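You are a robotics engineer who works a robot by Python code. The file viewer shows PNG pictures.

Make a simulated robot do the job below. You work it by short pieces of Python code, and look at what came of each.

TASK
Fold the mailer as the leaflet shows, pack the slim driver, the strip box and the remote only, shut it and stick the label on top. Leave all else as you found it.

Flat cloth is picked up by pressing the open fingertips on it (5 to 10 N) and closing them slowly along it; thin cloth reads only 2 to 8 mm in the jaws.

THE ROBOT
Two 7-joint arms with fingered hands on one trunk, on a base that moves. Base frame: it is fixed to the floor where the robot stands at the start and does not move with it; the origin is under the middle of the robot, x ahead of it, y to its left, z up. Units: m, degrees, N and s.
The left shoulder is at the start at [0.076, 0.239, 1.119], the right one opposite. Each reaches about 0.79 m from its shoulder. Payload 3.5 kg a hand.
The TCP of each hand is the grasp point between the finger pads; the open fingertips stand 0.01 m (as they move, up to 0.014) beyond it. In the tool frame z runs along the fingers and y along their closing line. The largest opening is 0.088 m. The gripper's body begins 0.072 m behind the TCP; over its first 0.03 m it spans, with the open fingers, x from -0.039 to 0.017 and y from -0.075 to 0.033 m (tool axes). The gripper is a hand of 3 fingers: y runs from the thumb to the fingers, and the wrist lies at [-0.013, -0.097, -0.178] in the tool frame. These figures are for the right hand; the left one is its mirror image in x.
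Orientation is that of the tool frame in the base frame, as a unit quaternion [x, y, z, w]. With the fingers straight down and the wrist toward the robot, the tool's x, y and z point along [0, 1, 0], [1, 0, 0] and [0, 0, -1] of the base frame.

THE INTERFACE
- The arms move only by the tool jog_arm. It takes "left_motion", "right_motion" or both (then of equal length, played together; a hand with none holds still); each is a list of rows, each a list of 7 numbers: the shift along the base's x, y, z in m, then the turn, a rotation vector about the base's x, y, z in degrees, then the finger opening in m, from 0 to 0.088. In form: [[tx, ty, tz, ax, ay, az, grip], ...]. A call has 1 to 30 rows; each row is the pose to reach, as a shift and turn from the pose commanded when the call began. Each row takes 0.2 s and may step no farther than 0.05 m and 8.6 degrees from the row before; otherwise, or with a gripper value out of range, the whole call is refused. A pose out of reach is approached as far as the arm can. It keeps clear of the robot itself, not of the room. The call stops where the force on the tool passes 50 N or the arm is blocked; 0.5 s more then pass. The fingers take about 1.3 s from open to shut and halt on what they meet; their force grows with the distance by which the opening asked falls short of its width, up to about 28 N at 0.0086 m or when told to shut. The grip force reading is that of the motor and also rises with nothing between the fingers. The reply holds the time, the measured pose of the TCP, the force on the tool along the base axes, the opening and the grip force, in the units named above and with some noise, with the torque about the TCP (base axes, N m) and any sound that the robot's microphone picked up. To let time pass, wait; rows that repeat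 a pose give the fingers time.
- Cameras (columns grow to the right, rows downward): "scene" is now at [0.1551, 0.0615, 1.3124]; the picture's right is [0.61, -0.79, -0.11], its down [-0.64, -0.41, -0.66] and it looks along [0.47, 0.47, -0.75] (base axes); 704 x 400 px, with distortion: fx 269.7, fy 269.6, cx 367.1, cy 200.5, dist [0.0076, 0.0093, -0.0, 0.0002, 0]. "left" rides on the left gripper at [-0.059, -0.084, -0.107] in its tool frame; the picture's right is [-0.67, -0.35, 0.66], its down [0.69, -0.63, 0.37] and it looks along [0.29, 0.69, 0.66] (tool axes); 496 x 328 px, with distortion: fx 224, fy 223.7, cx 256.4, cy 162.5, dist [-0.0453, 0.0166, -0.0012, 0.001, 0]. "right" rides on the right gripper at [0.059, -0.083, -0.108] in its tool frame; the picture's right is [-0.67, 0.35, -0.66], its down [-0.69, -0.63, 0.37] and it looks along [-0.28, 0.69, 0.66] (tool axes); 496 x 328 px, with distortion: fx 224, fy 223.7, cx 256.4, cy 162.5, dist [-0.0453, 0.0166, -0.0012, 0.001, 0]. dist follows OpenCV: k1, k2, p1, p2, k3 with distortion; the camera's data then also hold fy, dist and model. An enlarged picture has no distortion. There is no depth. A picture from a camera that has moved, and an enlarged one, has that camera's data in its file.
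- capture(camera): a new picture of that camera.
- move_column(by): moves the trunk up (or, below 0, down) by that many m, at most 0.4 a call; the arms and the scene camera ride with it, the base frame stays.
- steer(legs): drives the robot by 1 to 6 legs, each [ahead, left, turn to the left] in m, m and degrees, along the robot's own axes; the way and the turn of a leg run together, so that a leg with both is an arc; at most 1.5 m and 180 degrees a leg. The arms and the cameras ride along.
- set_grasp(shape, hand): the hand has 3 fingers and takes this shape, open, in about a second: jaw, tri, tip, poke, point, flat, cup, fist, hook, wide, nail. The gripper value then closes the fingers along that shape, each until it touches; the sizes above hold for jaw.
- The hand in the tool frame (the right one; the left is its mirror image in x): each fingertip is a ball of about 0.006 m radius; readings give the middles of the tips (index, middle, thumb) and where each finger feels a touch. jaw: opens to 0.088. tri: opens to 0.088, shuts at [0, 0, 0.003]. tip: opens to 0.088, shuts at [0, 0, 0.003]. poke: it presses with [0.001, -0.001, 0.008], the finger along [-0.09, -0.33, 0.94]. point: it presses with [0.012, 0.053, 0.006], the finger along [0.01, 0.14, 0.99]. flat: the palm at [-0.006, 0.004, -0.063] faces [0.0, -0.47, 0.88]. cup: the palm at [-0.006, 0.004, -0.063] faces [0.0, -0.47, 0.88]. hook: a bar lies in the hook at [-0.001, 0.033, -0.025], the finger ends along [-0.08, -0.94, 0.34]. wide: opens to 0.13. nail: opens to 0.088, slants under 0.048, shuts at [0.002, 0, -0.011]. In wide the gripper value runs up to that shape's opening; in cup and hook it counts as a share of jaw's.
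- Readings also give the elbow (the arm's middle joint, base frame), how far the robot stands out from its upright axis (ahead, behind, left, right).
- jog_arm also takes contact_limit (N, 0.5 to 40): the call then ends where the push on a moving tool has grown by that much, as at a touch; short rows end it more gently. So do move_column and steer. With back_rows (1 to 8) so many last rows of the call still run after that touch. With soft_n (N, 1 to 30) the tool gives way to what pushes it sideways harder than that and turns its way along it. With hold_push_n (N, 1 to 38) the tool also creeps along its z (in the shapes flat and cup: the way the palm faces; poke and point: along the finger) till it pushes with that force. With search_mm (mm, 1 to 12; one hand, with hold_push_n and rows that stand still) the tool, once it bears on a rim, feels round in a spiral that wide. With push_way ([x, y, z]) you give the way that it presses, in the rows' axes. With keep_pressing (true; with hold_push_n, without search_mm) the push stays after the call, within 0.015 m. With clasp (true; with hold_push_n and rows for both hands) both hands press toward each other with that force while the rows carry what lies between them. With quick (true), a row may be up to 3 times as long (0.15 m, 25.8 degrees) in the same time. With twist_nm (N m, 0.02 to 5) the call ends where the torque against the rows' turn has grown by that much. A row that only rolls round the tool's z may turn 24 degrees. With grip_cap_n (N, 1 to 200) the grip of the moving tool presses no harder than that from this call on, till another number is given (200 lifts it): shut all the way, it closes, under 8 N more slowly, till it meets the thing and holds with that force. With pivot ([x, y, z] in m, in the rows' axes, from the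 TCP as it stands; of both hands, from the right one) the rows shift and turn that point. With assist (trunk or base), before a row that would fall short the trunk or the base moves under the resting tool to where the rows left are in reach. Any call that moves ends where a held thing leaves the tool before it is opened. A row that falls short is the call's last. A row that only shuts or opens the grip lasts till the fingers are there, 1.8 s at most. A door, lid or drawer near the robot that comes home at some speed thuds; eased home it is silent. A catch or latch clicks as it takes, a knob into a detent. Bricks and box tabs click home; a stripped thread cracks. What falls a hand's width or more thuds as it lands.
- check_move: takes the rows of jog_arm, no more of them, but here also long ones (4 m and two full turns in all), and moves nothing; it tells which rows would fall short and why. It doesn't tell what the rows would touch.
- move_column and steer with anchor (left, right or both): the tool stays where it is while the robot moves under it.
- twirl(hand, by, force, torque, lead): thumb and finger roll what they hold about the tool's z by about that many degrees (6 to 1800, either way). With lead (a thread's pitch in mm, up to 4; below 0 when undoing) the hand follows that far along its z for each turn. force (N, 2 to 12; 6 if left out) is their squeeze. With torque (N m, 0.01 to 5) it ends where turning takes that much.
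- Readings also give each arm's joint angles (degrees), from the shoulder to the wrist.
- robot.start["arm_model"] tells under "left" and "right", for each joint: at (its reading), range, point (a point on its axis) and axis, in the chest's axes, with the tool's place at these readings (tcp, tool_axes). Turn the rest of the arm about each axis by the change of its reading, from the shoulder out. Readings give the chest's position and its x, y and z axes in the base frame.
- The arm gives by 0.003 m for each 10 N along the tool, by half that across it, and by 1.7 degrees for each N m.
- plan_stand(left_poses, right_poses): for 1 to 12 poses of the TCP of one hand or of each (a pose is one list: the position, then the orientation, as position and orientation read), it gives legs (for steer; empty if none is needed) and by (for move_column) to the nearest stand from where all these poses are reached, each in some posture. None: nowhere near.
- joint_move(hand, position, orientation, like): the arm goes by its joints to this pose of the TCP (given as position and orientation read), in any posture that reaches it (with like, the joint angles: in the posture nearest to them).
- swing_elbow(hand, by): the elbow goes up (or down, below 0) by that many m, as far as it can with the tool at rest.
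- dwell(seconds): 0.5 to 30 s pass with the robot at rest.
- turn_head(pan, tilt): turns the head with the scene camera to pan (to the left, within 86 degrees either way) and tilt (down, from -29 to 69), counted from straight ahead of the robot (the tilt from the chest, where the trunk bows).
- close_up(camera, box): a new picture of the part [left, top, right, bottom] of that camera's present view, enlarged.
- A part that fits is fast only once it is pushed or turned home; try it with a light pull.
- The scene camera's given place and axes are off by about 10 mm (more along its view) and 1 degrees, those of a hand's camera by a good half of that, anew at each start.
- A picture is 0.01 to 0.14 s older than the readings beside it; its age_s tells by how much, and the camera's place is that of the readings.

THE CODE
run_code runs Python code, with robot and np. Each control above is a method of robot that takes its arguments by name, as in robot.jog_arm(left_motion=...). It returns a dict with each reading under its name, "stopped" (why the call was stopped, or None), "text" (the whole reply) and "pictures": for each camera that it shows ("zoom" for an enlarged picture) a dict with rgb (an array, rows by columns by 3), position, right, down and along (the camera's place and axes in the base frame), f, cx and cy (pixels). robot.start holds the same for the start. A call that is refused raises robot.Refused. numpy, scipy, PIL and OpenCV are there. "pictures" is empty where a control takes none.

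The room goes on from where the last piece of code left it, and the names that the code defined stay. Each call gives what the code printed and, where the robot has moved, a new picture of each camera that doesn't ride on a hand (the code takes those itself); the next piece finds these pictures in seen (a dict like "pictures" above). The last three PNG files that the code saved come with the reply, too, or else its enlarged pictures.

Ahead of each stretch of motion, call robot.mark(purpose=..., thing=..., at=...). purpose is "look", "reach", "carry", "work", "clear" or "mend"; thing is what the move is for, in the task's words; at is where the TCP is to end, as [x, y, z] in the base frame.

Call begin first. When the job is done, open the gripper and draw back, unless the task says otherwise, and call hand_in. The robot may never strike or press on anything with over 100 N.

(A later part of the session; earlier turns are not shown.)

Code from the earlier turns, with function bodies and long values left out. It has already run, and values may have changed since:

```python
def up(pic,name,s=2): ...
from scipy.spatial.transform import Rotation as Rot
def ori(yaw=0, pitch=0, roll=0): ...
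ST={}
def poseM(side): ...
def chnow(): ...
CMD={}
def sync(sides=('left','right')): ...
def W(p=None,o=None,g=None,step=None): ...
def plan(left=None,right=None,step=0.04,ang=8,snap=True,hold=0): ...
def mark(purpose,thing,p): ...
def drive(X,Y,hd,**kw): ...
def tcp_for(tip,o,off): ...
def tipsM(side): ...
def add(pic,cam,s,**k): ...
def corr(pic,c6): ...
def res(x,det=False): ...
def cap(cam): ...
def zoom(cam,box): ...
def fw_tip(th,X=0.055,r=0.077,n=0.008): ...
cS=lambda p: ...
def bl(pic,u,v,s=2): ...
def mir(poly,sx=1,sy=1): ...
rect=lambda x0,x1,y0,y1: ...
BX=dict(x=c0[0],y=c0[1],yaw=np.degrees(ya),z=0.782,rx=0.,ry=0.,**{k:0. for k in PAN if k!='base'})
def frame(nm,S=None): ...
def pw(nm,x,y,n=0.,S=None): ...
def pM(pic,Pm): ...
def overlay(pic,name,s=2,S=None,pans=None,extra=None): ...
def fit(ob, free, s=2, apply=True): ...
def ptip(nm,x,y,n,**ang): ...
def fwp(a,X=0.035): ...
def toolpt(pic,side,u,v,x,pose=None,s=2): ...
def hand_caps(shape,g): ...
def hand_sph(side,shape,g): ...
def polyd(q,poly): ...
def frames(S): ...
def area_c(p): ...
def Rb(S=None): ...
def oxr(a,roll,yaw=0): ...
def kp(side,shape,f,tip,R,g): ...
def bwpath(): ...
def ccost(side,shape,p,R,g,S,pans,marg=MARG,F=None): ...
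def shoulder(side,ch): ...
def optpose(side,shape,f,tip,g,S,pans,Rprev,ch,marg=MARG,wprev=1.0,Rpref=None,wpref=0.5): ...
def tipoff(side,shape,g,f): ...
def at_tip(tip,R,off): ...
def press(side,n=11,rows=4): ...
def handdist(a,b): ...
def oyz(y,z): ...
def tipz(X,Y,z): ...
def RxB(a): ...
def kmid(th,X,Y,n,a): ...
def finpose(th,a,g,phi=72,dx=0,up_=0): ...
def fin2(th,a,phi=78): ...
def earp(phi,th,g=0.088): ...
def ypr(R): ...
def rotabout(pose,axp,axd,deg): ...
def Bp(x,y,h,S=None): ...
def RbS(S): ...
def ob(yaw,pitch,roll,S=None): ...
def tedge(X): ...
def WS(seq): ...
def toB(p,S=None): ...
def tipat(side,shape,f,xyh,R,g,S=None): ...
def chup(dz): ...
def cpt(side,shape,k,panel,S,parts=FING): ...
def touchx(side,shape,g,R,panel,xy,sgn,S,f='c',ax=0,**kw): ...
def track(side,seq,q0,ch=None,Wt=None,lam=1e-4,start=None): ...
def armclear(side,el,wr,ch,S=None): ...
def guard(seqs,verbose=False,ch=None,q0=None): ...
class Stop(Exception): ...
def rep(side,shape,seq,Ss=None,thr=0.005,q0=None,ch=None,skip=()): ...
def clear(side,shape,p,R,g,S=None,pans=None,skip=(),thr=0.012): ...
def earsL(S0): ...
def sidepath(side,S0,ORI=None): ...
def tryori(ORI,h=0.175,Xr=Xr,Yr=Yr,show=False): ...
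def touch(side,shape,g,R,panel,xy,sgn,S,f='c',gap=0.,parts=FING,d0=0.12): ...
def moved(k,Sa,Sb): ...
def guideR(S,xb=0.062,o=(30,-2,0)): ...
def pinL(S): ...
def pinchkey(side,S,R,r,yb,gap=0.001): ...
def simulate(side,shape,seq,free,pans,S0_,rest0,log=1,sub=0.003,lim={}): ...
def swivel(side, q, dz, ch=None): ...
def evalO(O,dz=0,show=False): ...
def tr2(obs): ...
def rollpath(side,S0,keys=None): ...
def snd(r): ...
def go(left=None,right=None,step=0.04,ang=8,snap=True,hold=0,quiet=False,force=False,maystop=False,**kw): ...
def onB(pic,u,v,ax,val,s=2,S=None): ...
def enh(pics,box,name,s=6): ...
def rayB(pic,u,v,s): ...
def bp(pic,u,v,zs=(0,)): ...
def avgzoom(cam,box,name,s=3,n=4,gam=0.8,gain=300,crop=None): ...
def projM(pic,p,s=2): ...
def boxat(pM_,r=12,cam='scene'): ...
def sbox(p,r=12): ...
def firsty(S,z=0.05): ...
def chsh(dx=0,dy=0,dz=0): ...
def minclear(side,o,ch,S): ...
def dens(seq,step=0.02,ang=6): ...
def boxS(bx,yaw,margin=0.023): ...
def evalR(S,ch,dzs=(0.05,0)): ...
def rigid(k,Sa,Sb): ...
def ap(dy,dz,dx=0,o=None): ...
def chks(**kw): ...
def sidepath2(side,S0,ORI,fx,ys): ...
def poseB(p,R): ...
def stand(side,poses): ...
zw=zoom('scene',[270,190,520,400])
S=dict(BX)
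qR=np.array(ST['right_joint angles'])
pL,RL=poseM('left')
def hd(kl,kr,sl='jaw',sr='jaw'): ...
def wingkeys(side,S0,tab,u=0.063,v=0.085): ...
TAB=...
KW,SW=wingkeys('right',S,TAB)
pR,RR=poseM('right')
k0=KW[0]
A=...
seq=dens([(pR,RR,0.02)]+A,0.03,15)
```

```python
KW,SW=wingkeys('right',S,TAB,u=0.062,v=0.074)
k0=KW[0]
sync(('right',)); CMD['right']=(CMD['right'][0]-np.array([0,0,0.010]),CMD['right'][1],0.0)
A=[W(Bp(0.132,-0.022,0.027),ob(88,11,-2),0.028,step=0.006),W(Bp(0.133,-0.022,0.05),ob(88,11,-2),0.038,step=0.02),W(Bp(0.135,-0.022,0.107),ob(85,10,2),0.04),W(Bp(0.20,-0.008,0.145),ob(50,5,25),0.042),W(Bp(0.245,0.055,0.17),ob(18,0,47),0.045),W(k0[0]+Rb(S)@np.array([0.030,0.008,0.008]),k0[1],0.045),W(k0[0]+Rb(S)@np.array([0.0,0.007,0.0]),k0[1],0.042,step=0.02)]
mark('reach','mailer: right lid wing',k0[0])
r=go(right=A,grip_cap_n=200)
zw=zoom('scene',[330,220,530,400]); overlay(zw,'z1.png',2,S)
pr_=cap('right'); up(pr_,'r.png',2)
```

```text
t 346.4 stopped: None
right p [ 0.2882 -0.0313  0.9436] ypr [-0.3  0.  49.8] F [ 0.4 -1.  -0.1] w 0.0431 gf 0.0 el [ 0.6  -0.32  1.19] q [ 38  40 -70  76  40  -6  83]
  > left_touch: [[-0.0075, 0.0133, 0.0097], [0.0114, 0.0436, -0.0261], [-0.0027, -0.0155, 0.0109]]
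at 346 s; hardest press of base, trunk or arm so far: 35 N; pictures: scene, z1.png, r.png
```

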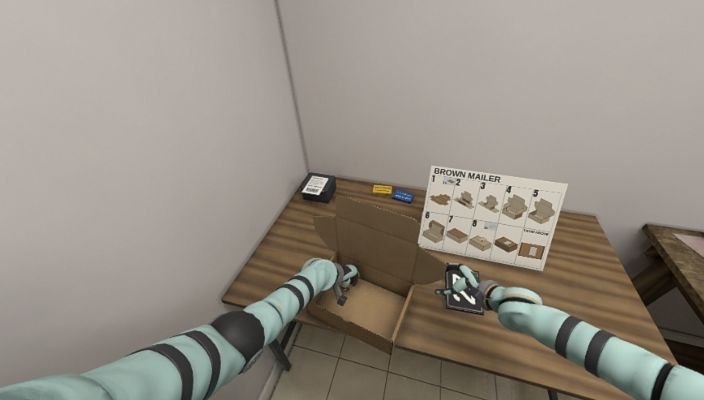

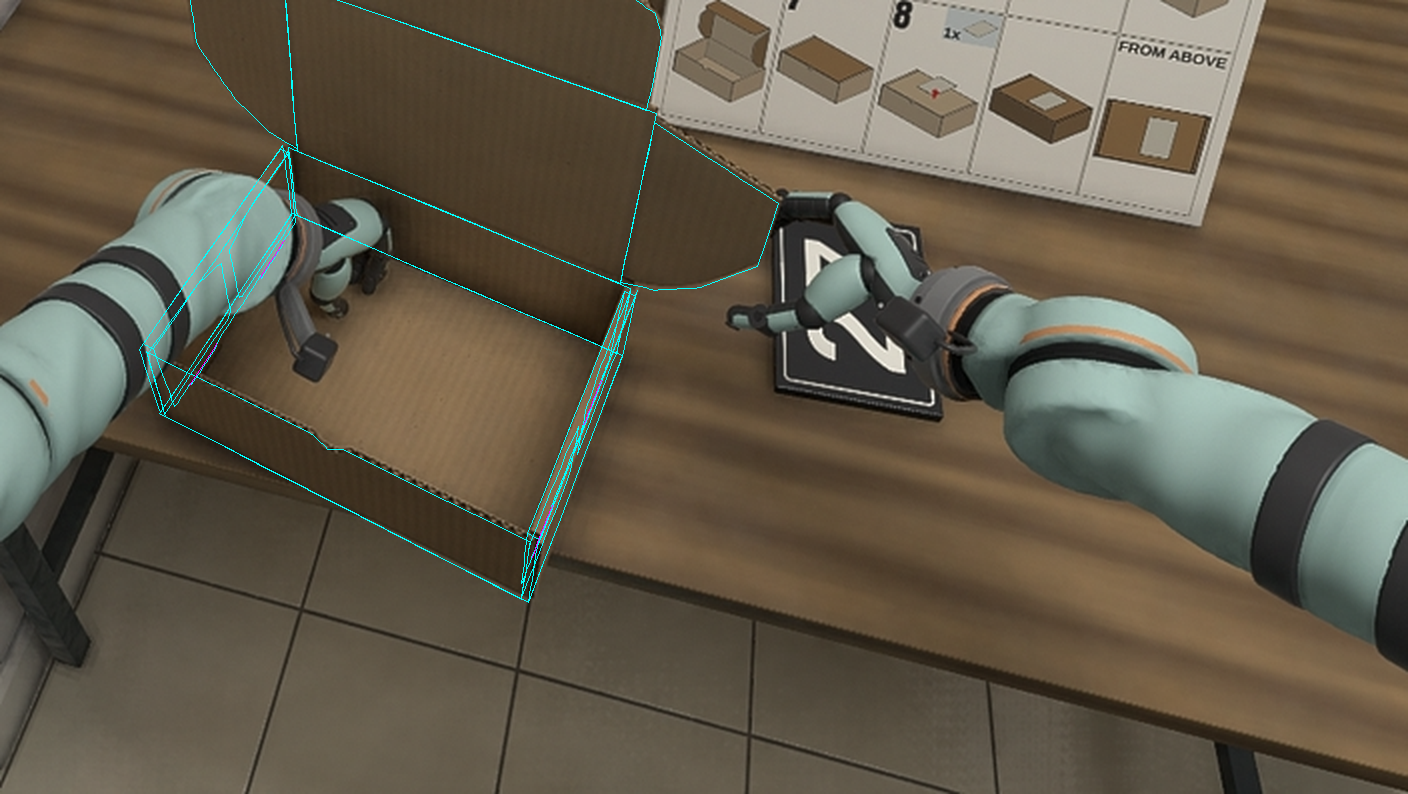

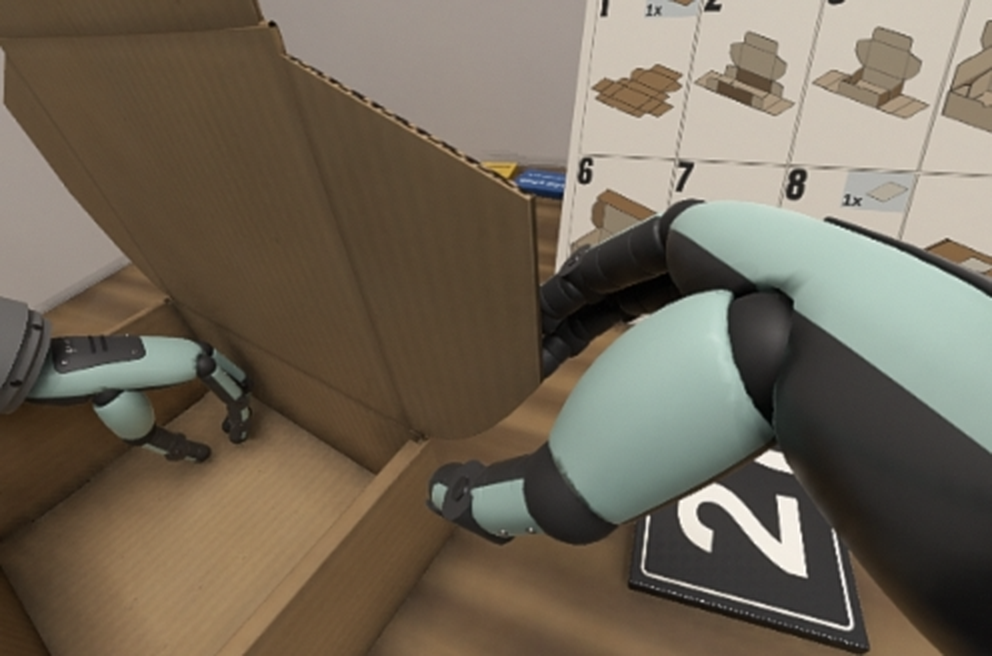

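```python
mark('work','mailer: right lid wing',KW[3][0])
r=go(right=WS(KW[:4]),step=0.014)
zw=zoom('scene',[330,190,530,370]); overlay(zw,'z1.png',2,SW[3])
pr_=cap('right'); up(pr_,'r.png',2)
```

```text
t 348.5 stopped: None
right p [ 0.2539 -0.0997  0.9382] ypr [11.2 13.8 43.6] F [2.6 0.3 0.7] w 0.0392 gf 0.0 el [ 0.58 -0.41  1.12] q [ 16  31 -49  91  19 -20  77]
  > left_touch: [[-0.0077, 0.0122, 0.0094], [0.0116, 0.0431, -0.0267], [-0.0019, -0.0138, 0.0105]]
  > right_touch: [[0.0075, 0.025, 0.0107], -, -]
at 348 s; hardest press of base, trunk or arm so far: 35 N; pictures: scene, z1.png, r.png
```

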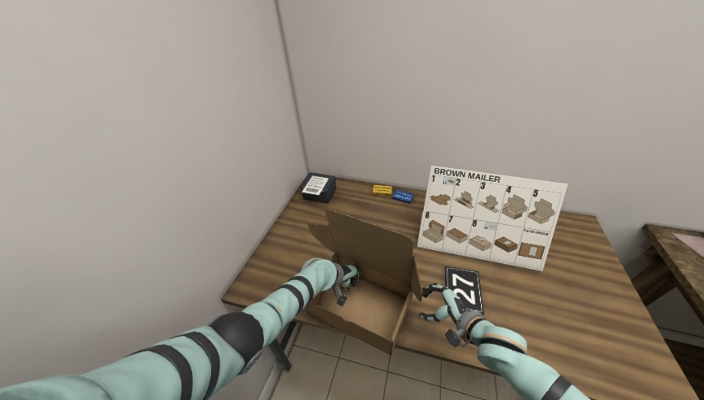

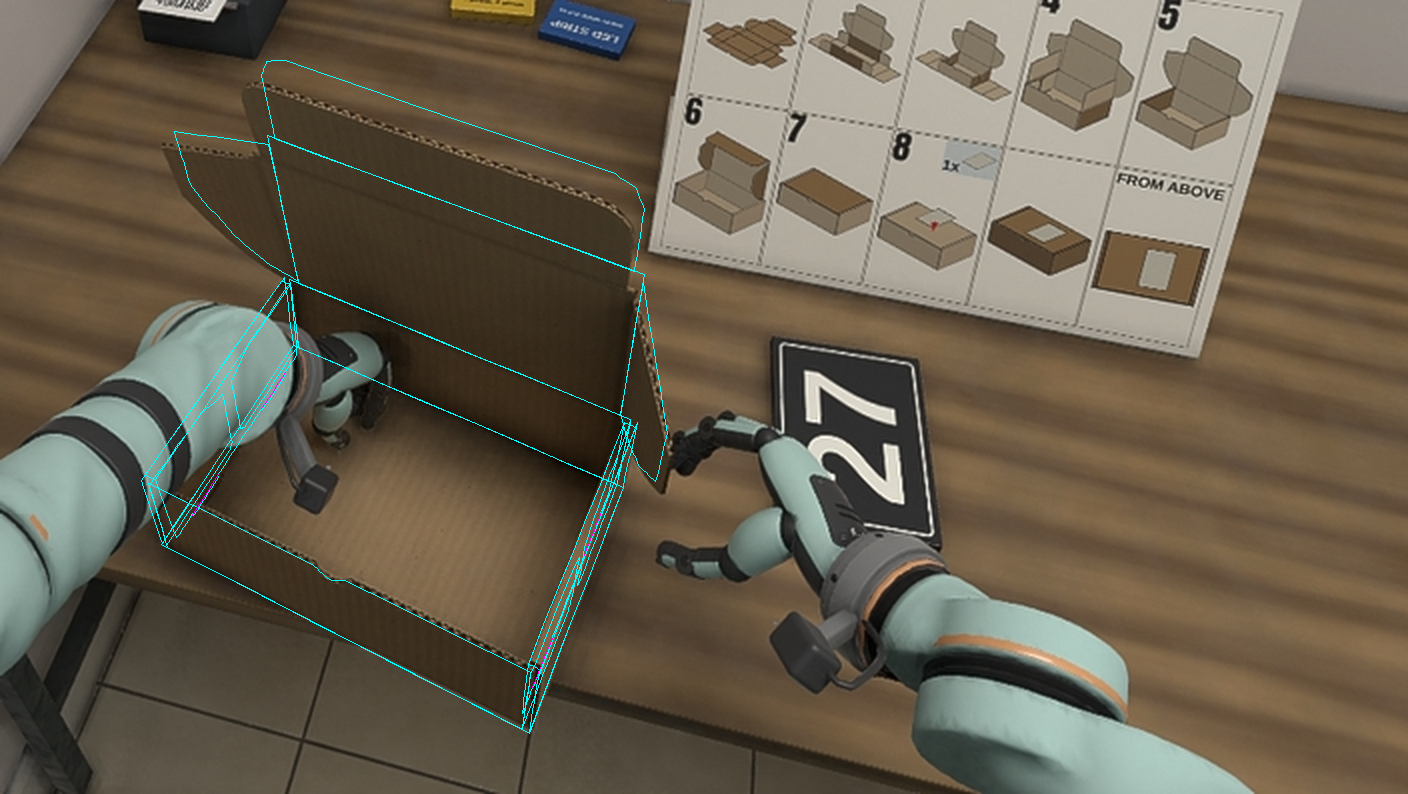

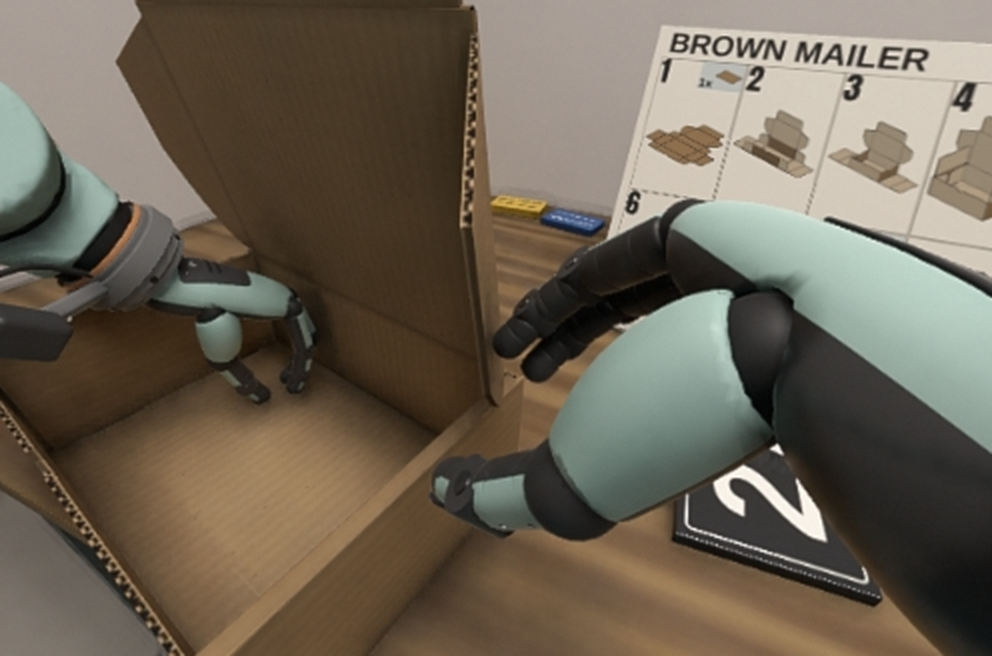

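```python
BX.update(lid=9,wR=55,bw=90)
fit([(zw,'wL',(-0.2,0.309),(163,146)),(zw,'lid',(0.1227,0.343),(637,290)),(zw,'wR',(0.2,0.309),(668,446)),(zw,'wR',(0.2,0.248),(664,492)),(pr_,'wR',(0.2,0.309),(466,226)),(pr_,'wL',(-0.2,0.309),(118,62))],['lid','wR'])
zr=avgzoom('right',[228,170,278,215],'z1.png',s=3,gam=0.7,gain=330)
```

```text
{'lid': 9.4961, 'wR': 56.2289} res mm [ 1.7 -1.7 -0.3  2.4  0.9  4.4 -2.1  0.8  1.4  2.6  6.8 -1.5]
at 348 s; hardest press of base, trunk or arm so far: 35 N; pictures: z1.png
```

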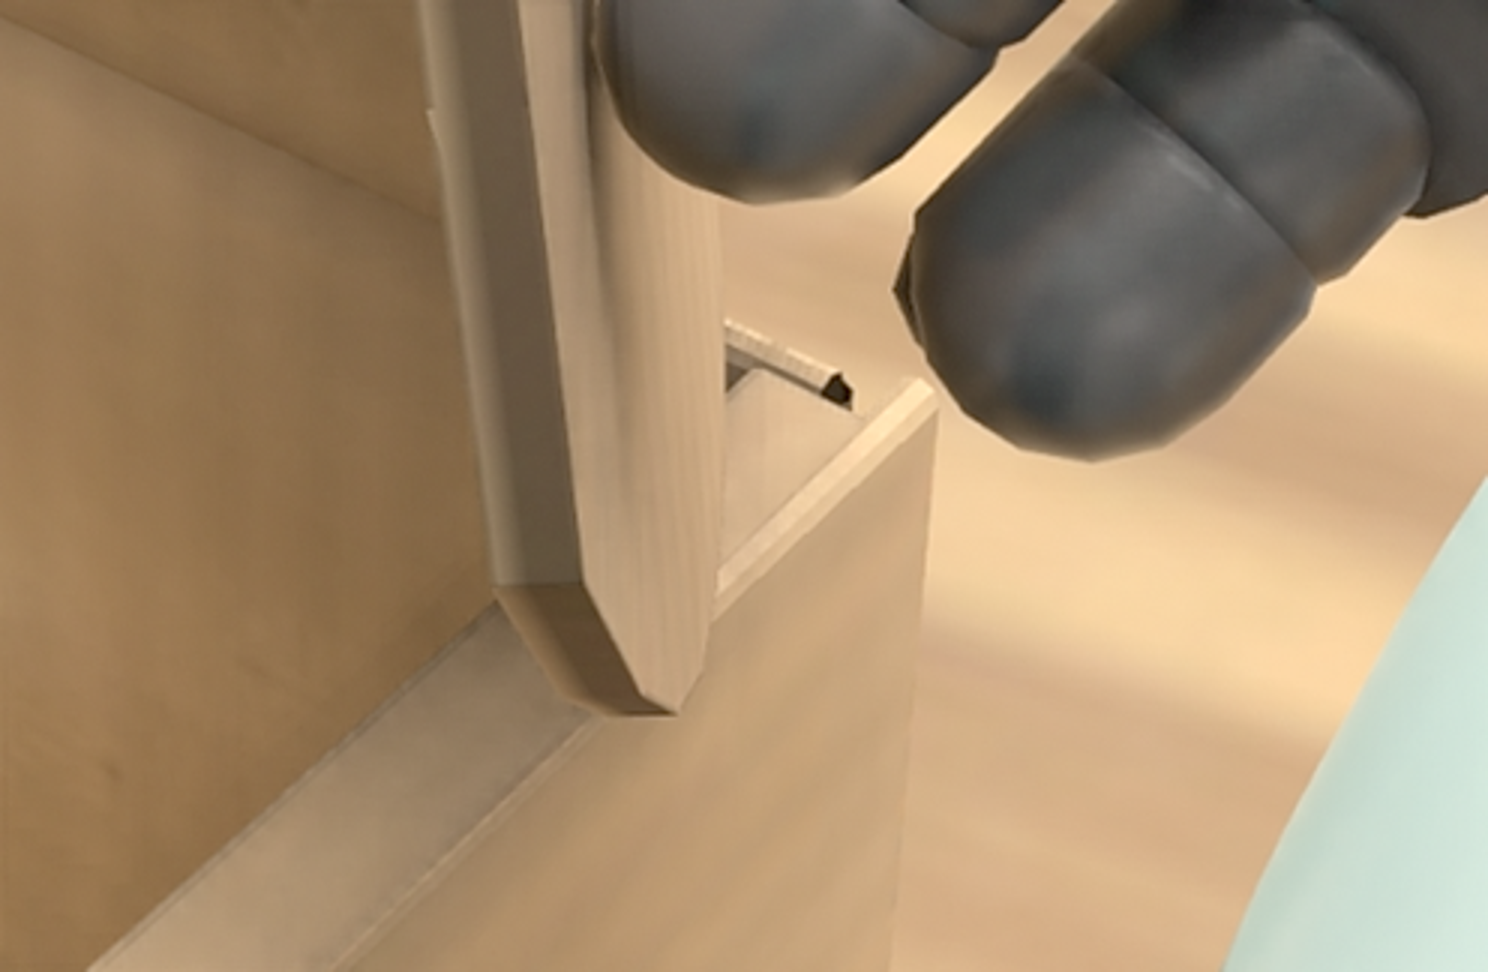

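```python
mark('work','mailer: right lid wing',KW[-1][0])
r=go(right=WS(KW[4:]),step=0.012,contact_limit=8,maystop=True)
zw=zoom('scene',[330,190,530,370]); overlay(zw,'z1.png',2,SW[-1])
pr_=cap('right'); up(pr_,'r.png',2)
```

```text
t 352.2 stopped: None
right p [ 0.1882 -0.0618  0.9348] ypr [37.  39.8  9.5] F [ 2.3 -1.5 -1. ] w 0.0398 gf 0.0 el [ 0.5  -0.41  1.09] q [ 16  13 -42  76 -20  -3  52]
  > left_touch: [[-0.0088, 0.0118, 0.01], [0.011, 0.0439, -0.0263], [-0.0045, -0.0161, 0.0098]]
  > right_touch: [-, [-0.0094, 0.0413, -0.002], -]
at 352 s; hardest press of base, trunk or arm so far: 35 N; pictures: scene, z1.png, r.png
```

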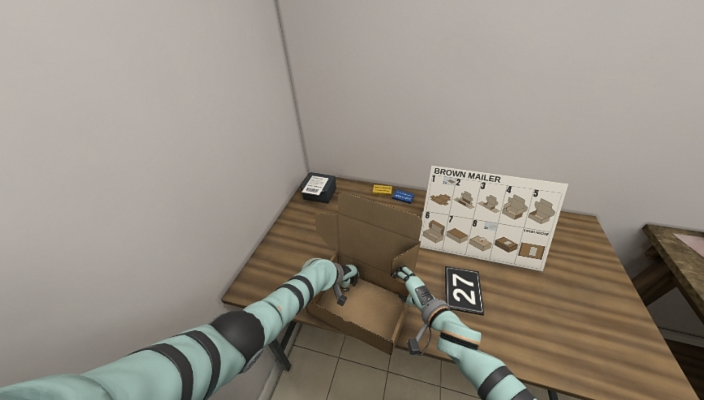

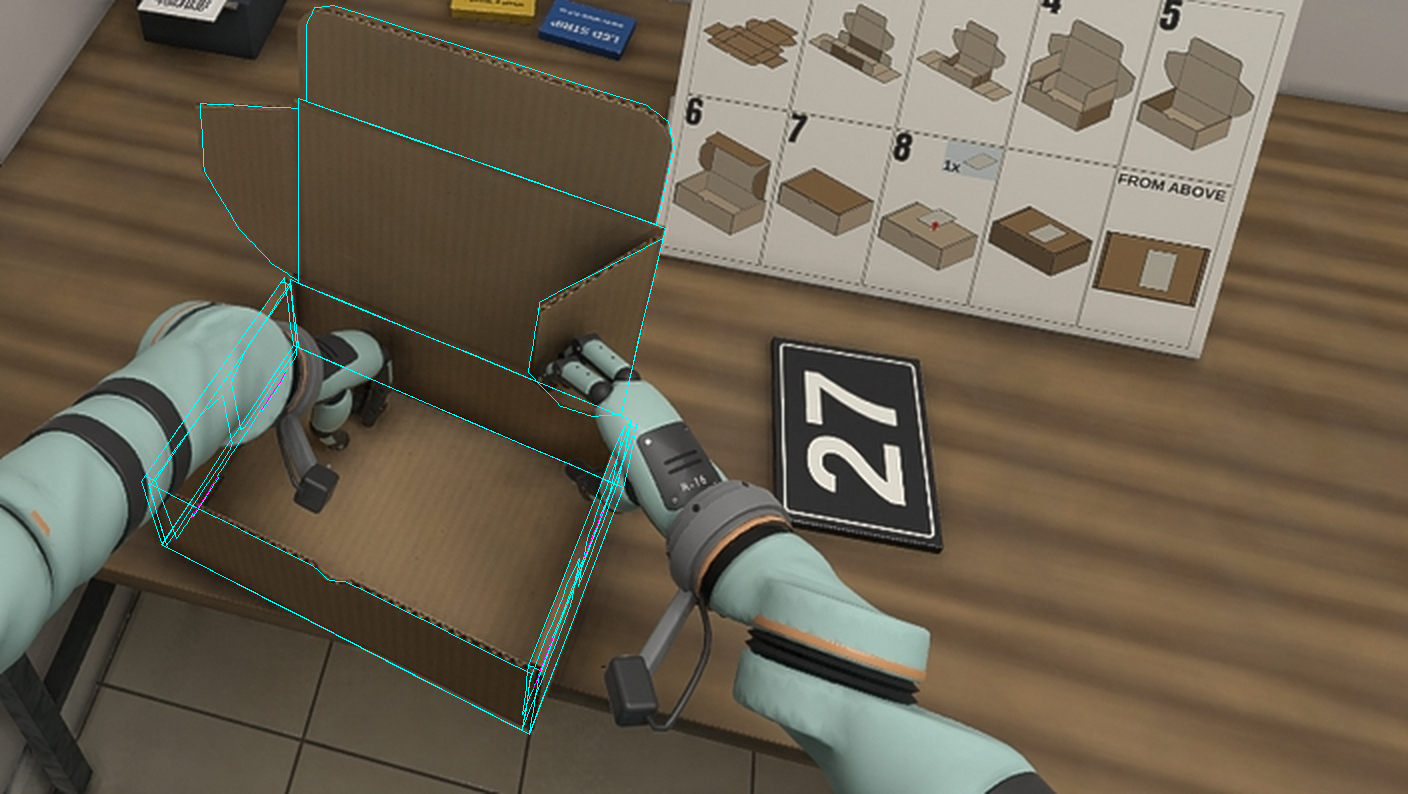

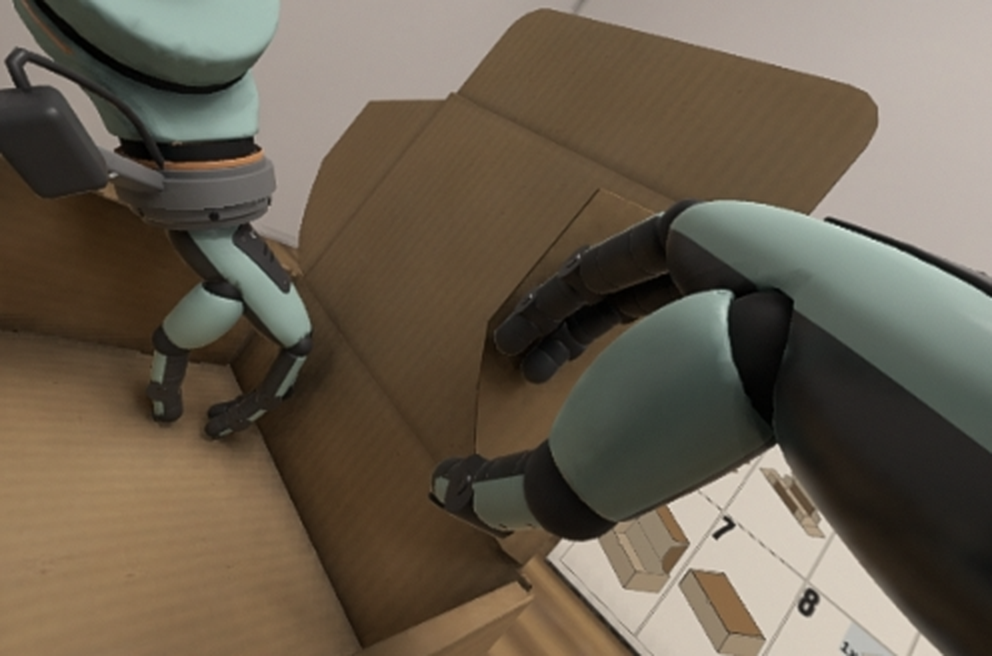

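```python
A=[W(KW[6][0],KW[6][1],0.04),W(KW[5][0],KW[5][1],0.04),W(Bp(0.16,-0.015,0.15),ob(62,22,10),0.04),W(Bp(0.14,-0.034,0.118),ob(86,11,-1),0.038)]
Sx=dict(BX); Sx.update(lid=0,wR=90)
for k in plan(right=A,step=0.015)['right']: print(np.round(toB(k[0]),3),clear('right','jaw',*k,Sx,thr=0.008))
mark('clear','mailer: right lid wing',A[-1]['p'])
r=go(right=A,step=0.02)
zw=zoom('scene',[330,190,530,370]); overlay(zw,'z1.png',2,Sx)
```

```text
[0.108 0.024 0.154] {('mid', 'wR'): -7.2, ('index', 'wR'): -8.6, ('palm', 'wR'): -3.7}
[0.114 0.017 0.154] {('mid', 'wR'): -8.6, ('mtip', 'wR'): 3.6, ('index', 'wR'): -8.2, ('palm', 'wR'): 3.7}
[0.124 0.011 0.154] {('mid', 'wR'): -8.2, ('itip', 'wR'): 2.4, ('mtip', 'wR'): -7.6, ('index', 'wR'): -8.1}
[0.134 0.005 0.154] {('mid', 'wR'): 3.2, ('itip', 'wR'): -7.6, ('mtip', 'wR'): -2.1, ('index', 'wR'): -7.1}
[0.14  0.    0.153] {('mid', 'wR'): 5.0, ('itip', 'wR'): -7.6, ('mtip', 'wR'): 1.3, ('index', 'wR'): -4.7}
[ 0.147 -0.005  0.152] {('mid', 'wR'): 7.0, ('itip', 'wR'): -3.2, ('mtip', 'wR'): 4.9, ('index', 'wR'): -2.0}
[ 0.153 -0.01   0.151] {('itip', 'wR'): 2.9, ('index', 'wR'): 2.3}
[ 0.16  -0.015  0.15 ] {}
[ 0.155 -0.02   0.142] {('mid', 'wR'): 4.3, ('mtip', 'wR'): 6.0}
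[ 0.15  -0.024  0.134] {('mid', 'wR'): 4.9}
[ 0.145 -0.029  0.126] {}
[ 0.14  -0.034  0.118] {}
t 354.9 stopped: None
right p [ 0.2138 -0.1338  0.9004] ypr [72.9 10.9 -1.6] F [ 0.3 -0.4 -0.4] w 0.0384 gf 0.0 el [ 0.53 -0.24  1.25] q [  61   32 -105   83   14   -4   56]
  > left_touch: [[-0.0081, 0.0119, 0.009], -, [-0.0043, -0.0174, 0.0105]]
  resync right [ 0.0019 -0.0025  0.0004]
at 355 s; hardest press of base, trunk or arm so far: 35 N; pictures: scene, z1.png
```

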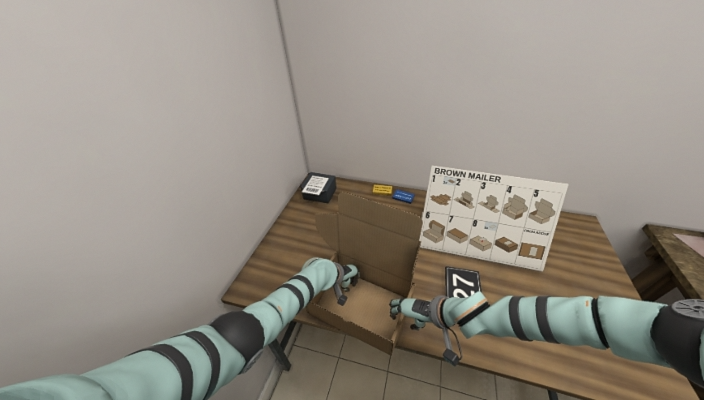

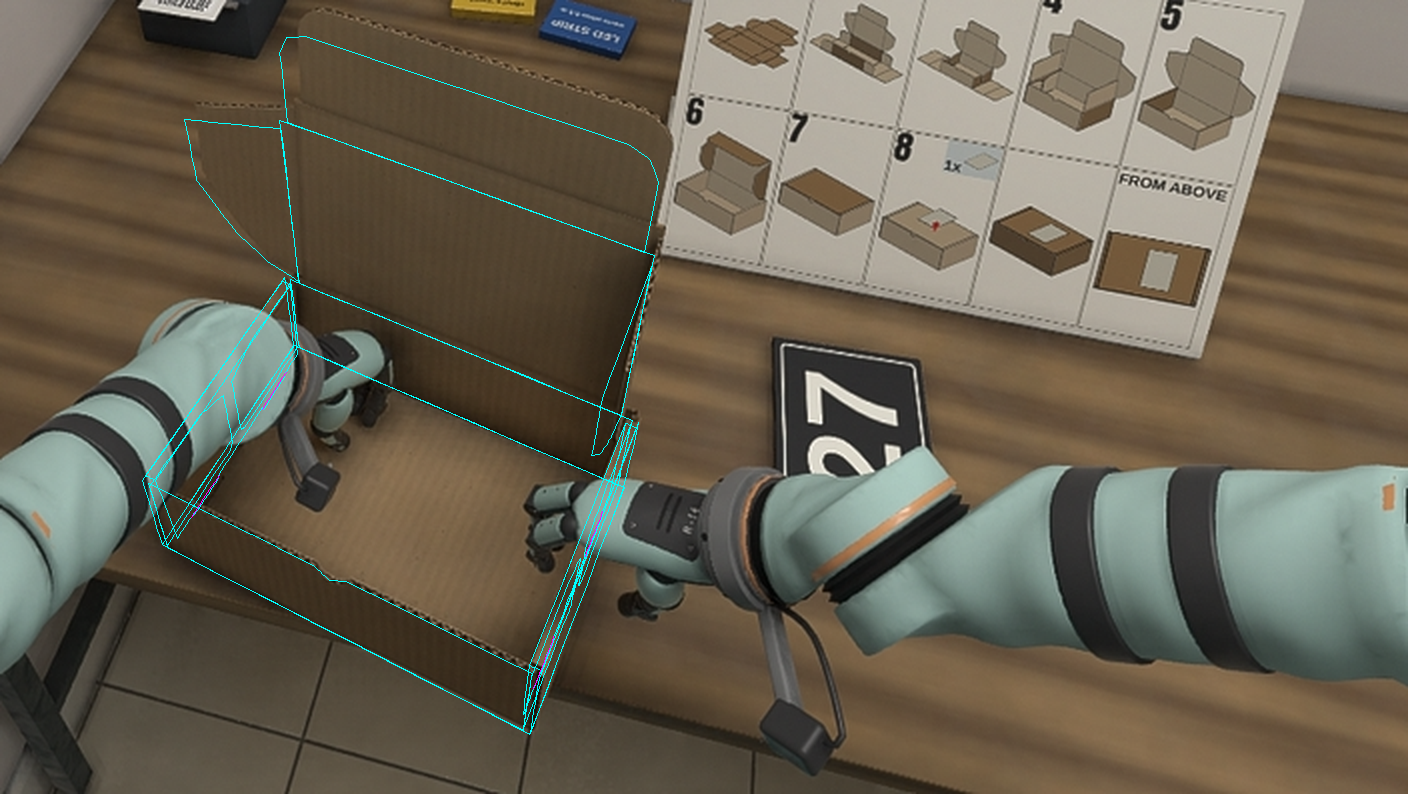

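```python
pic=cap('scene'); zq=zoom('scene',sbox(Bp(0.125,0.05,0.18),32)); up(zq,'z1.png',2)
pr_=cap('right'); up(pr_,'r.png',2)
```

```text
at 355 s; hardest press of base, trunk or arm so far: 35 N; pictures: z1.png, r.png
```

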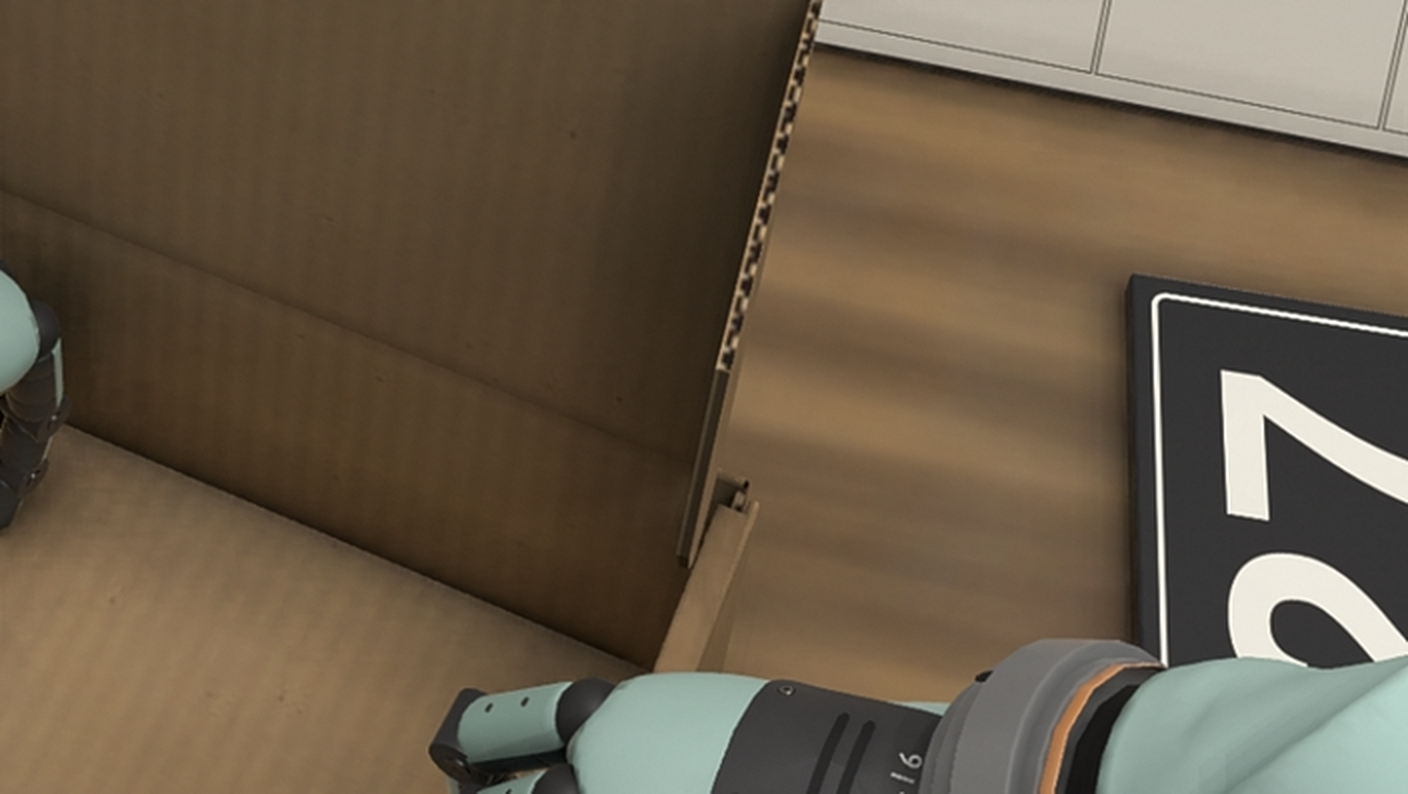

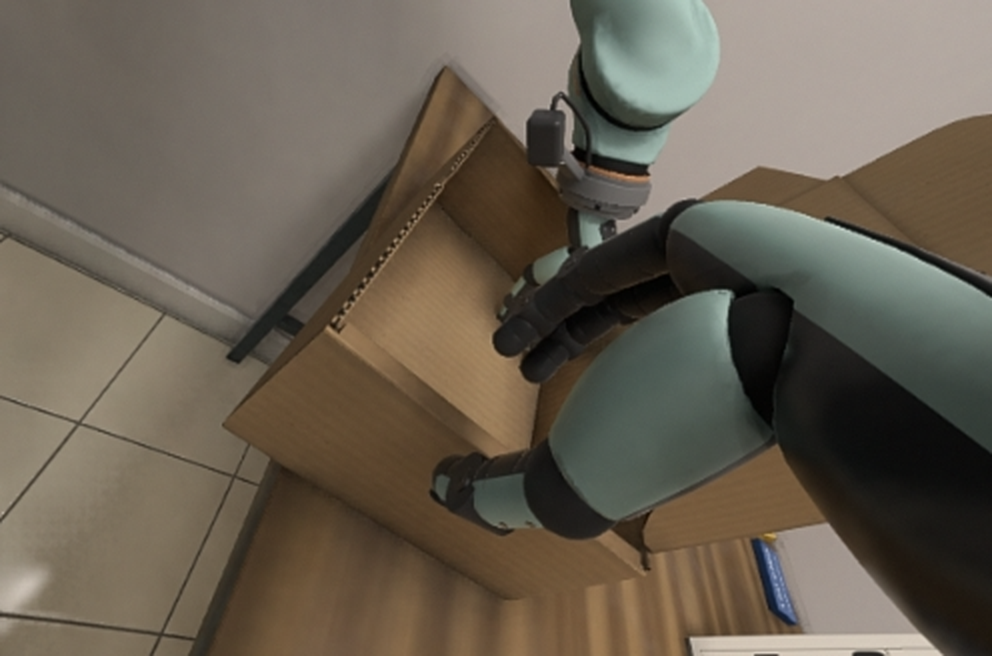

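```python
BX.update(lid=-8,wR=80,bw=90)
fit([(zw,'wL',(-0.2,0.309),(197,104)),(zw,'lid',(0.1227,0.343),(662,228)),(zq,'wR',(0.2,0.309),(722,371)),(zq,'wR',(0.2,0.248),(684,557))],['lid','wR'])
```

```text
{'lid': -7.0233, 'wR': 83.7476} res mm [ 1.4  0.7  1.8  1.9  0.8 -0.9 -0.8  0.9]
at 355 s; hardest press of base, trunk or arm so far: 35 N; pictures: none, as the robot has not moved
```

```python
tg=Bp(0.1318,-0.021,0.0275)
A=[W(Bp(0.1335,-0.025,0.08),ob(88,11,-2),0.032),W(Bp(0.132,-0.021,0.04),ob(88,11,-2),0.022),W(tg,ob(88,11,-2),0.016,step=0.008),W(tg,ob(88,11,-2),0.0)]
mark('reach','mailer: right wall',tg)
r=go(right=A,step=0.022,grip_cap_n=200)
press('right',18,4)
print(toB(poseM('right')[0]))
# plan left wing
S=dict(BX); 
TABL=[(0,-7,12,0,50,0.04),(20,2,14,3,50,0.04),(40,6,18,8,48,0.04),(60,7,24,14,44,0.04),(80,4,32,22,36,0.04),(100,-2,40,30,26,0.04),(118,-6,46,36,16,0.04),(135,-8.5,50,40,10,0.04)]
qL=np.array(ST['left_joint angles']); pL,RL=poseM('left')
KW,SW=wingkeys('left',S,TABL,u=0.062,v=0.074)
k0=KW[0]
A=[(Bp(-0.06,0.03,0.04),ob(-12,0,0),0.012),(Bp(-0.08,0.01,0.115),ob(-15,0,-10),0.03),(Bp(-0.19,0.01,0.145),ob(-18,0,-35),0.042),(Bp(-0.245,0.055,0.17),ob(-18,0,-47),0.045),(k0[0]+Rb(S)@np.array([-0.030,0.008,0.008]),k0[1],0.045),(k0[0]+Rb(S)@np.array([0.0,0.007,0.0]),k0[1],0.042)]
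seq=dens([(pL,RL,0.012)]+A,0.04,15)
rep('left','jaw',seq+KW,[S]*len(seq)+SW,0.012,qL,chnow())
o=track('left',seq+KW,qL); print([round(float(x[2]),3) for x in o])
```

```text
t 357.4 stopped: None
right p [ 0.2061 -0.1168  0.8077] ypr [75.3 10.6 -2.6] F [-0.4 -2.7 -0.8] w 0.0094 gf 28.3 el [ 0.47 -0.27  1.19] q [  52   16 -107   49    7   16   48]
  > left_touch: [[-0.0094, 0.0123, 0.0096], -, [-0.0043, -0.0163, 0.0105]]
  > right_touch: [[0.0032, 0.005, 0.002], [-0.0101, 0.0059, 0.0021], [0.0006, -0.0044, 0.002]]
t 358.7 stopped: None
right p [ 0.2065 -0.1164  0.8068] ypr [75.3 10.8 -2.6] F [ 0.6  0.6 18.8] w 0.0074 gf 27.7 el [ 0.47 -0.27  1.18] q [  52   15 -107   48    7   17   48]
  > left_touch: [[-0.0076, 0.0131, 0.0099], -, [-0.0032, -0.0147, 0.0105]]
  > right_touch: [[0.0045, 0.0055, 0.0015], [-0.0074, 0.0061, 0.0021], [-0.0001, -0.0041, 0.0019]]
[ 0.1314 -0.0207  0.0248]
0 [ 0.037 -0.013  0.793] g0.012 [ 33   8 -17  31  50 -31 -24]  el [-0.05 -0.33  1.13] itip/base:0.6 mtip/base:0.6 ttip/base:0.3 mid/bw:1.2 index/bw:4.5 palm/bw:5.3 mid/lid:7.8 index/lid:10.6 palm/lid:5.9 itip/table:3.6 mtip/table:3.6 ttip/table:3.3 
1 [ 0.031 -0.024  0.822] g0.012 [ 25  11 -16  51  43 -43 -10]  el [-0.07 -0.37  1.11]  
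2 [ 0.023 -0.029  0.847] g0.018 [ 23  14 -15  59  50 -51  -9]  el [-0.08 -0.38  1.11]  
3 [ 0.015 -0.034  0.872] g0.024 [ 21  16 -13  65  56 -58  -7]  el [-0.1  -0.38  1.11]  
4 [ 0.007 -0.039  0.897] g0.030 [ 21  19 -12  70  63 -65  -5]  el [-0.11 -0.39  1.11]  
5 [-0.028 -0.031  0.907] g0.034 [ 25  22  -7  59  80 -71 -14]  el [-0.13 -0.36  1.13]  
6 [-0.064 -0.022  0.917] g0.038 [ 33  25  -2  41  93 -79 -23]  el [-0.14 -0.33  1.16]  
7 [-0.1   -0.014  0.927] g0.042 [ 44  27   4  17 100 -89 -32] ERR0.016 el [-0.14 -0.28  1.21]  
8 [-0.121  0.014  0.94 ] g0.043 [   8    8   35  105   94 -133   28] ERR0.208 el [-0.09 -0.46  1.08] wrist/WALL:8.1 
9 [-0.143  0.042  0.952] g0.045 [ 155  -10   81  117  -59 -160  -57] ERR0.727 el [ 0.17 -0.4   1.62] wrist/WALL:-24.3 
10 [-0.128  0.056  0.952] g0.045 [  73  113  604  129  706 -320 -235] ERR0.418 el [-0.32 -0.52  1.46] wrist/WALL:-10.5 ARM-wall:-24
11 [-0.112  0.07   0.952] g0.045 [ 114   86  474   74  641 -245 -284] ERR0.958 el [-0.29 -0.43  1.51] itip/wL:12.0 wrist/WALL:3.8 ARM-wall:-222
12 [-0.083  0.062  0.944] g0.042 [ 151  -32  499 -371  951 -464 -305] ERR0.864 el [ 0.24 -0.39  1.51] itip/wL:7.9 mtip/wL:11.1 
13 [-0.085  0.056  0.944] g0.040 [-515  127  951 -937  919 -669  127] ERR0.926 el [-0.32 -0.49  1.43] itip/wL:0.0 mtip/wL:3.2 index/wL:8.6 ARM-wall:-23
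14 [-0.092  0.024  0.944] g0.040 [ -56  989 1422 -789   82 -140  148] ERR0.971 el [ 0.25 -0.44  1.33] itip/wL:0.0 mtip/wL:4.7 
15 [-0.09  -0.002  0.94 ] g0.040 [-203  884  362 -422  370 -664  118] ERR0.618 el [-0.24 -0.65  1.24] itip/wL:0.0 mtip/wL:7.1 ARM-wall:-61
16 [-0.082 -0.021  0.935] g0.040 [-123  897  221 -388  433 -433  -64] ERR0.079 el [-0.18 -0.3   1.31] itip/wL:0.0 mtip/wL:9.4 index/wL:11.2 
17 [-0.067 -0.032  0.934] g0.040 [-139  918  240 -336  426 -459  -44] ERR0.033 el [-0.11 -0.33  1.2 ] itip/wL:0.0 mtip/wL:10.4 index/wL:7.3 
18 [-0.046 -0.031  0.936] g0.040 [-134  910  246 -359  421 -450  -70] ERR0.034 el [-0.14 -0.32  1.23] itip/wL:0.0 mtip/wL:8.1 index/wL:3.8 
19 [-0.024 -0.024  0.936] g0.040 [-134  912  252 -360  418 -451  -82] ERR0.035 el [-0.13 -0.32  1.23] mid/wL:6.5 itip/wL:0.0 mtip/wL:3.5 index/wL:2.7 
20 [-0.005 -0.013  0.935] g0.040 [-136  924  258 -339  418 -461  -79] ERR0.044 el [-0.08 -0.33  1.2 ] mid/wL:3.2 itip/wL:1.4 mtip/wL:0.0 index/wL:4.6 
[0.0, 0.0, 0.0, 0.0, 0.0, 0.0, 0.0, 0.016, 0.208, 0.727, 0.418, 0.958, 0.864, 0.926, 0.971, 0.618, 0.079, 0.033, 0.034, 0.035, 0.044]
at 359 s; hardest press of base, trunk or arm so far: 35 N; pictures: scene
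```

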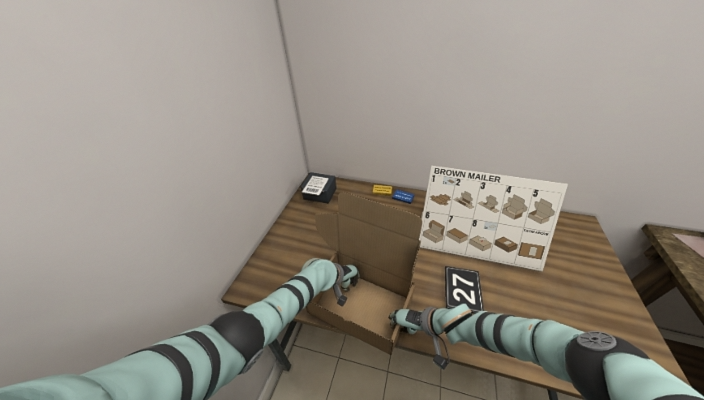

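```python
qR=np.array(ST['right_joint angles']); pR,RR=poseM('right')
def leftwing(S):
    KW,SW=wingkeys('left',S,TABL,u=0.062,v=0.074); k0=KW[0]
    A=[(Bp(-0.225,0.035,0.165,S),ob(-16,0,-45,S),0.045),(k0[0]+Rb(S)@np.array([-0.028,0.008,0.008]),k0[1],0.045),(k0[0]+Rb(S)@np.array([0.0,0.007,0.0]),k0[1],0.042)]
    return A,KW,SW
up1=(Bp(-0.07,0.0,0.12),ob(-14,0,-8),0.03)
for x,y,yaw in ((0.17,-0.092,-5),(0.175,-0.10,0),(0.2,-0.115,0),(0.24,-0.118,-2),(0.16,-0.085,5)):
    S=dict(BX); S.update(x=x,y=y,yaw=yaw)
    A,KW,SW=leftwing(S)
    o=track('left',dens([(pL,RL,0.012),up1]+A+KW,0.04,15),qL); m,e,Q=minclear('left',o,chnow(),S)
    k1=moved((pR,RR,0),BX,S)
    o2=track('right',dens([(pR,RR,0),k1],0.04,15),qR); m2,e2,Q2=minclear('right',o2,chnow(),S)
    print(x,y,yaw,'L wall',m['wall'],'e',e,'q4min',Q[:,3].min().round(),'q2min',Q[:,1].min().round(),'| R cnt',m2['counter'],e2,'q4',Q2[:,3].min().round(),'corner',np.round(Bp(0.135,0.089,0,S)[:2],3),'back edge at plate',np.round(toB(np.array([0.337,-0.014,0.782]),S)[:2],3))
```

```text
0.17 -0.092 -5 L wall 0.088 e 0.0102 q4min 15.0 q2min 5.0 | R cnt 0.157 0.0 q4 47.0 corner [ 0.312 -0.015] back edge at plate [0.16  0.092]
0.175 -0.1 0 L wall 0.094 e 0.0 q4min 31.0 q2min 4.0 | R cnt 0.163 0.0 q4 44.0 corner [ 0.31  -0.011] back edge at plate [0.162 0.086]
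0.2 -0.115 0 L wall 0.119 e 0.0 q4min 31.0 q2min 2.0 | R cnt 0.149 0.0 q4 47.0 corner [ 0.335 -0.026] back edge at plate [0.137 0.101]
0.24 -0.118 -2 L wall 0.158 e 0.0 q4min 31.0 q2min 0.0 | R cnt 0.132 0.0 q4 47.0 corner [ 0.378 -0.034] back edge at plate [0.093 0.107]
0.16 -0.085 5 L wall 0.079 e 0.0 q4min 31.0 q2min 4.0 | R cnt 0.176 0.003 q4 14.0 corner [0.287 0.015] back edge at plate [0.183 0.055]
at 359 s; hardest press of base, trunk or arm so far: 35 N; pictures: none, as the robot has not moved
```

```python
sync()
pR,RR=poseM('right'); pL,RL=poseM('left')
CMD['left']=(CMD['left'][0]-np.array([0,0,0.0075]),CMD['left'][1],0.012)
CMD['right']=(CMD['right'][0]-np.array([0,0,0.006]),CMD['right'][1],0.0)
tL=np.array([-0.035,-0.095,0.925])
seqL=[W(Bp(-0.06,0.03,0.035),ob(-12,0,0),0.012),W(Bp(-0.07,0.0,0.115),ob(-12,0,-8),0.03),W(tL,ori(-18,0,-35),0.045)]
seqR=[W(pR+np.array([0,0,0.0012]),RR,0.0,step=0.002)]
mark('clear','mailer: floor',tL)
r=go(left=seqL,right=seqR,step=0.03)
sync(('right',)); pR,RR=poseM('right'); CMD['right']=(pR,RR,0.0)
S=dict(BX); S.update(x=0.175,y=-0.10,yaw=0)
k1=moved((pR+np.array([0,0,0.0005]),RR,0),BX,S)
Rz=Rot.from_euler('z',1.5,degrees=True).as_matrix()
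mark('carry','mailer',k1[0])
r=go(right=[W(k1[0],Rz@k1[1],0.0,step=0.014)])
zw=zoom('scene',[300,190,550,400]); overlay(zw,'z1.png',2,S)
```

```text
t 361.8 stopped: None
left p [-0.036  -0.0981  0.9244] ypr [-17.9  -0.5 -35.1] F [0.4 0.1 0.5] w 0.0436 gf 0.0 el [-0.16 -0.44  1.11] q [ 10  26  -3  78  91 -74   2]
right p [ 0.2065 -0.1134  0.8074] ypr [75.3 10.5 -2.7] F [0.8 0.1 4. ] w 0.0071 gf 28.0 el [ 0.47 -0.27  1.19] q [  52   16 -106   49    7   16   48]
  > right_touch: [[0.005, 0.0044, 0.0015], [-0.0079, 0.0056, 0.0016], [-0.0003, -0.004, 0.0019]]
  resync left [-0.001  -0.0031 -0.0006]
t 363.8 stopped: None
right p [ 0.3058 -0.1191  0.8083] ypr [89.8 10.5 -2.4] F [-0.9  0.3  1.9] w 0.0071 gf 27.9 el [ 0.51 -0.27  1.2 ] q [  53   24 -113   45   -4   41   37]
  > right_touch: [[0.0039, 0.0061, 0.0017], [-0.0078, 0.0071, 0.0018], [-0.0002, -0.0042, 0.0022]]
at 364 s; hardest press of base, trunk or arm so far: 35 N; pictures: scene, z1.png
```

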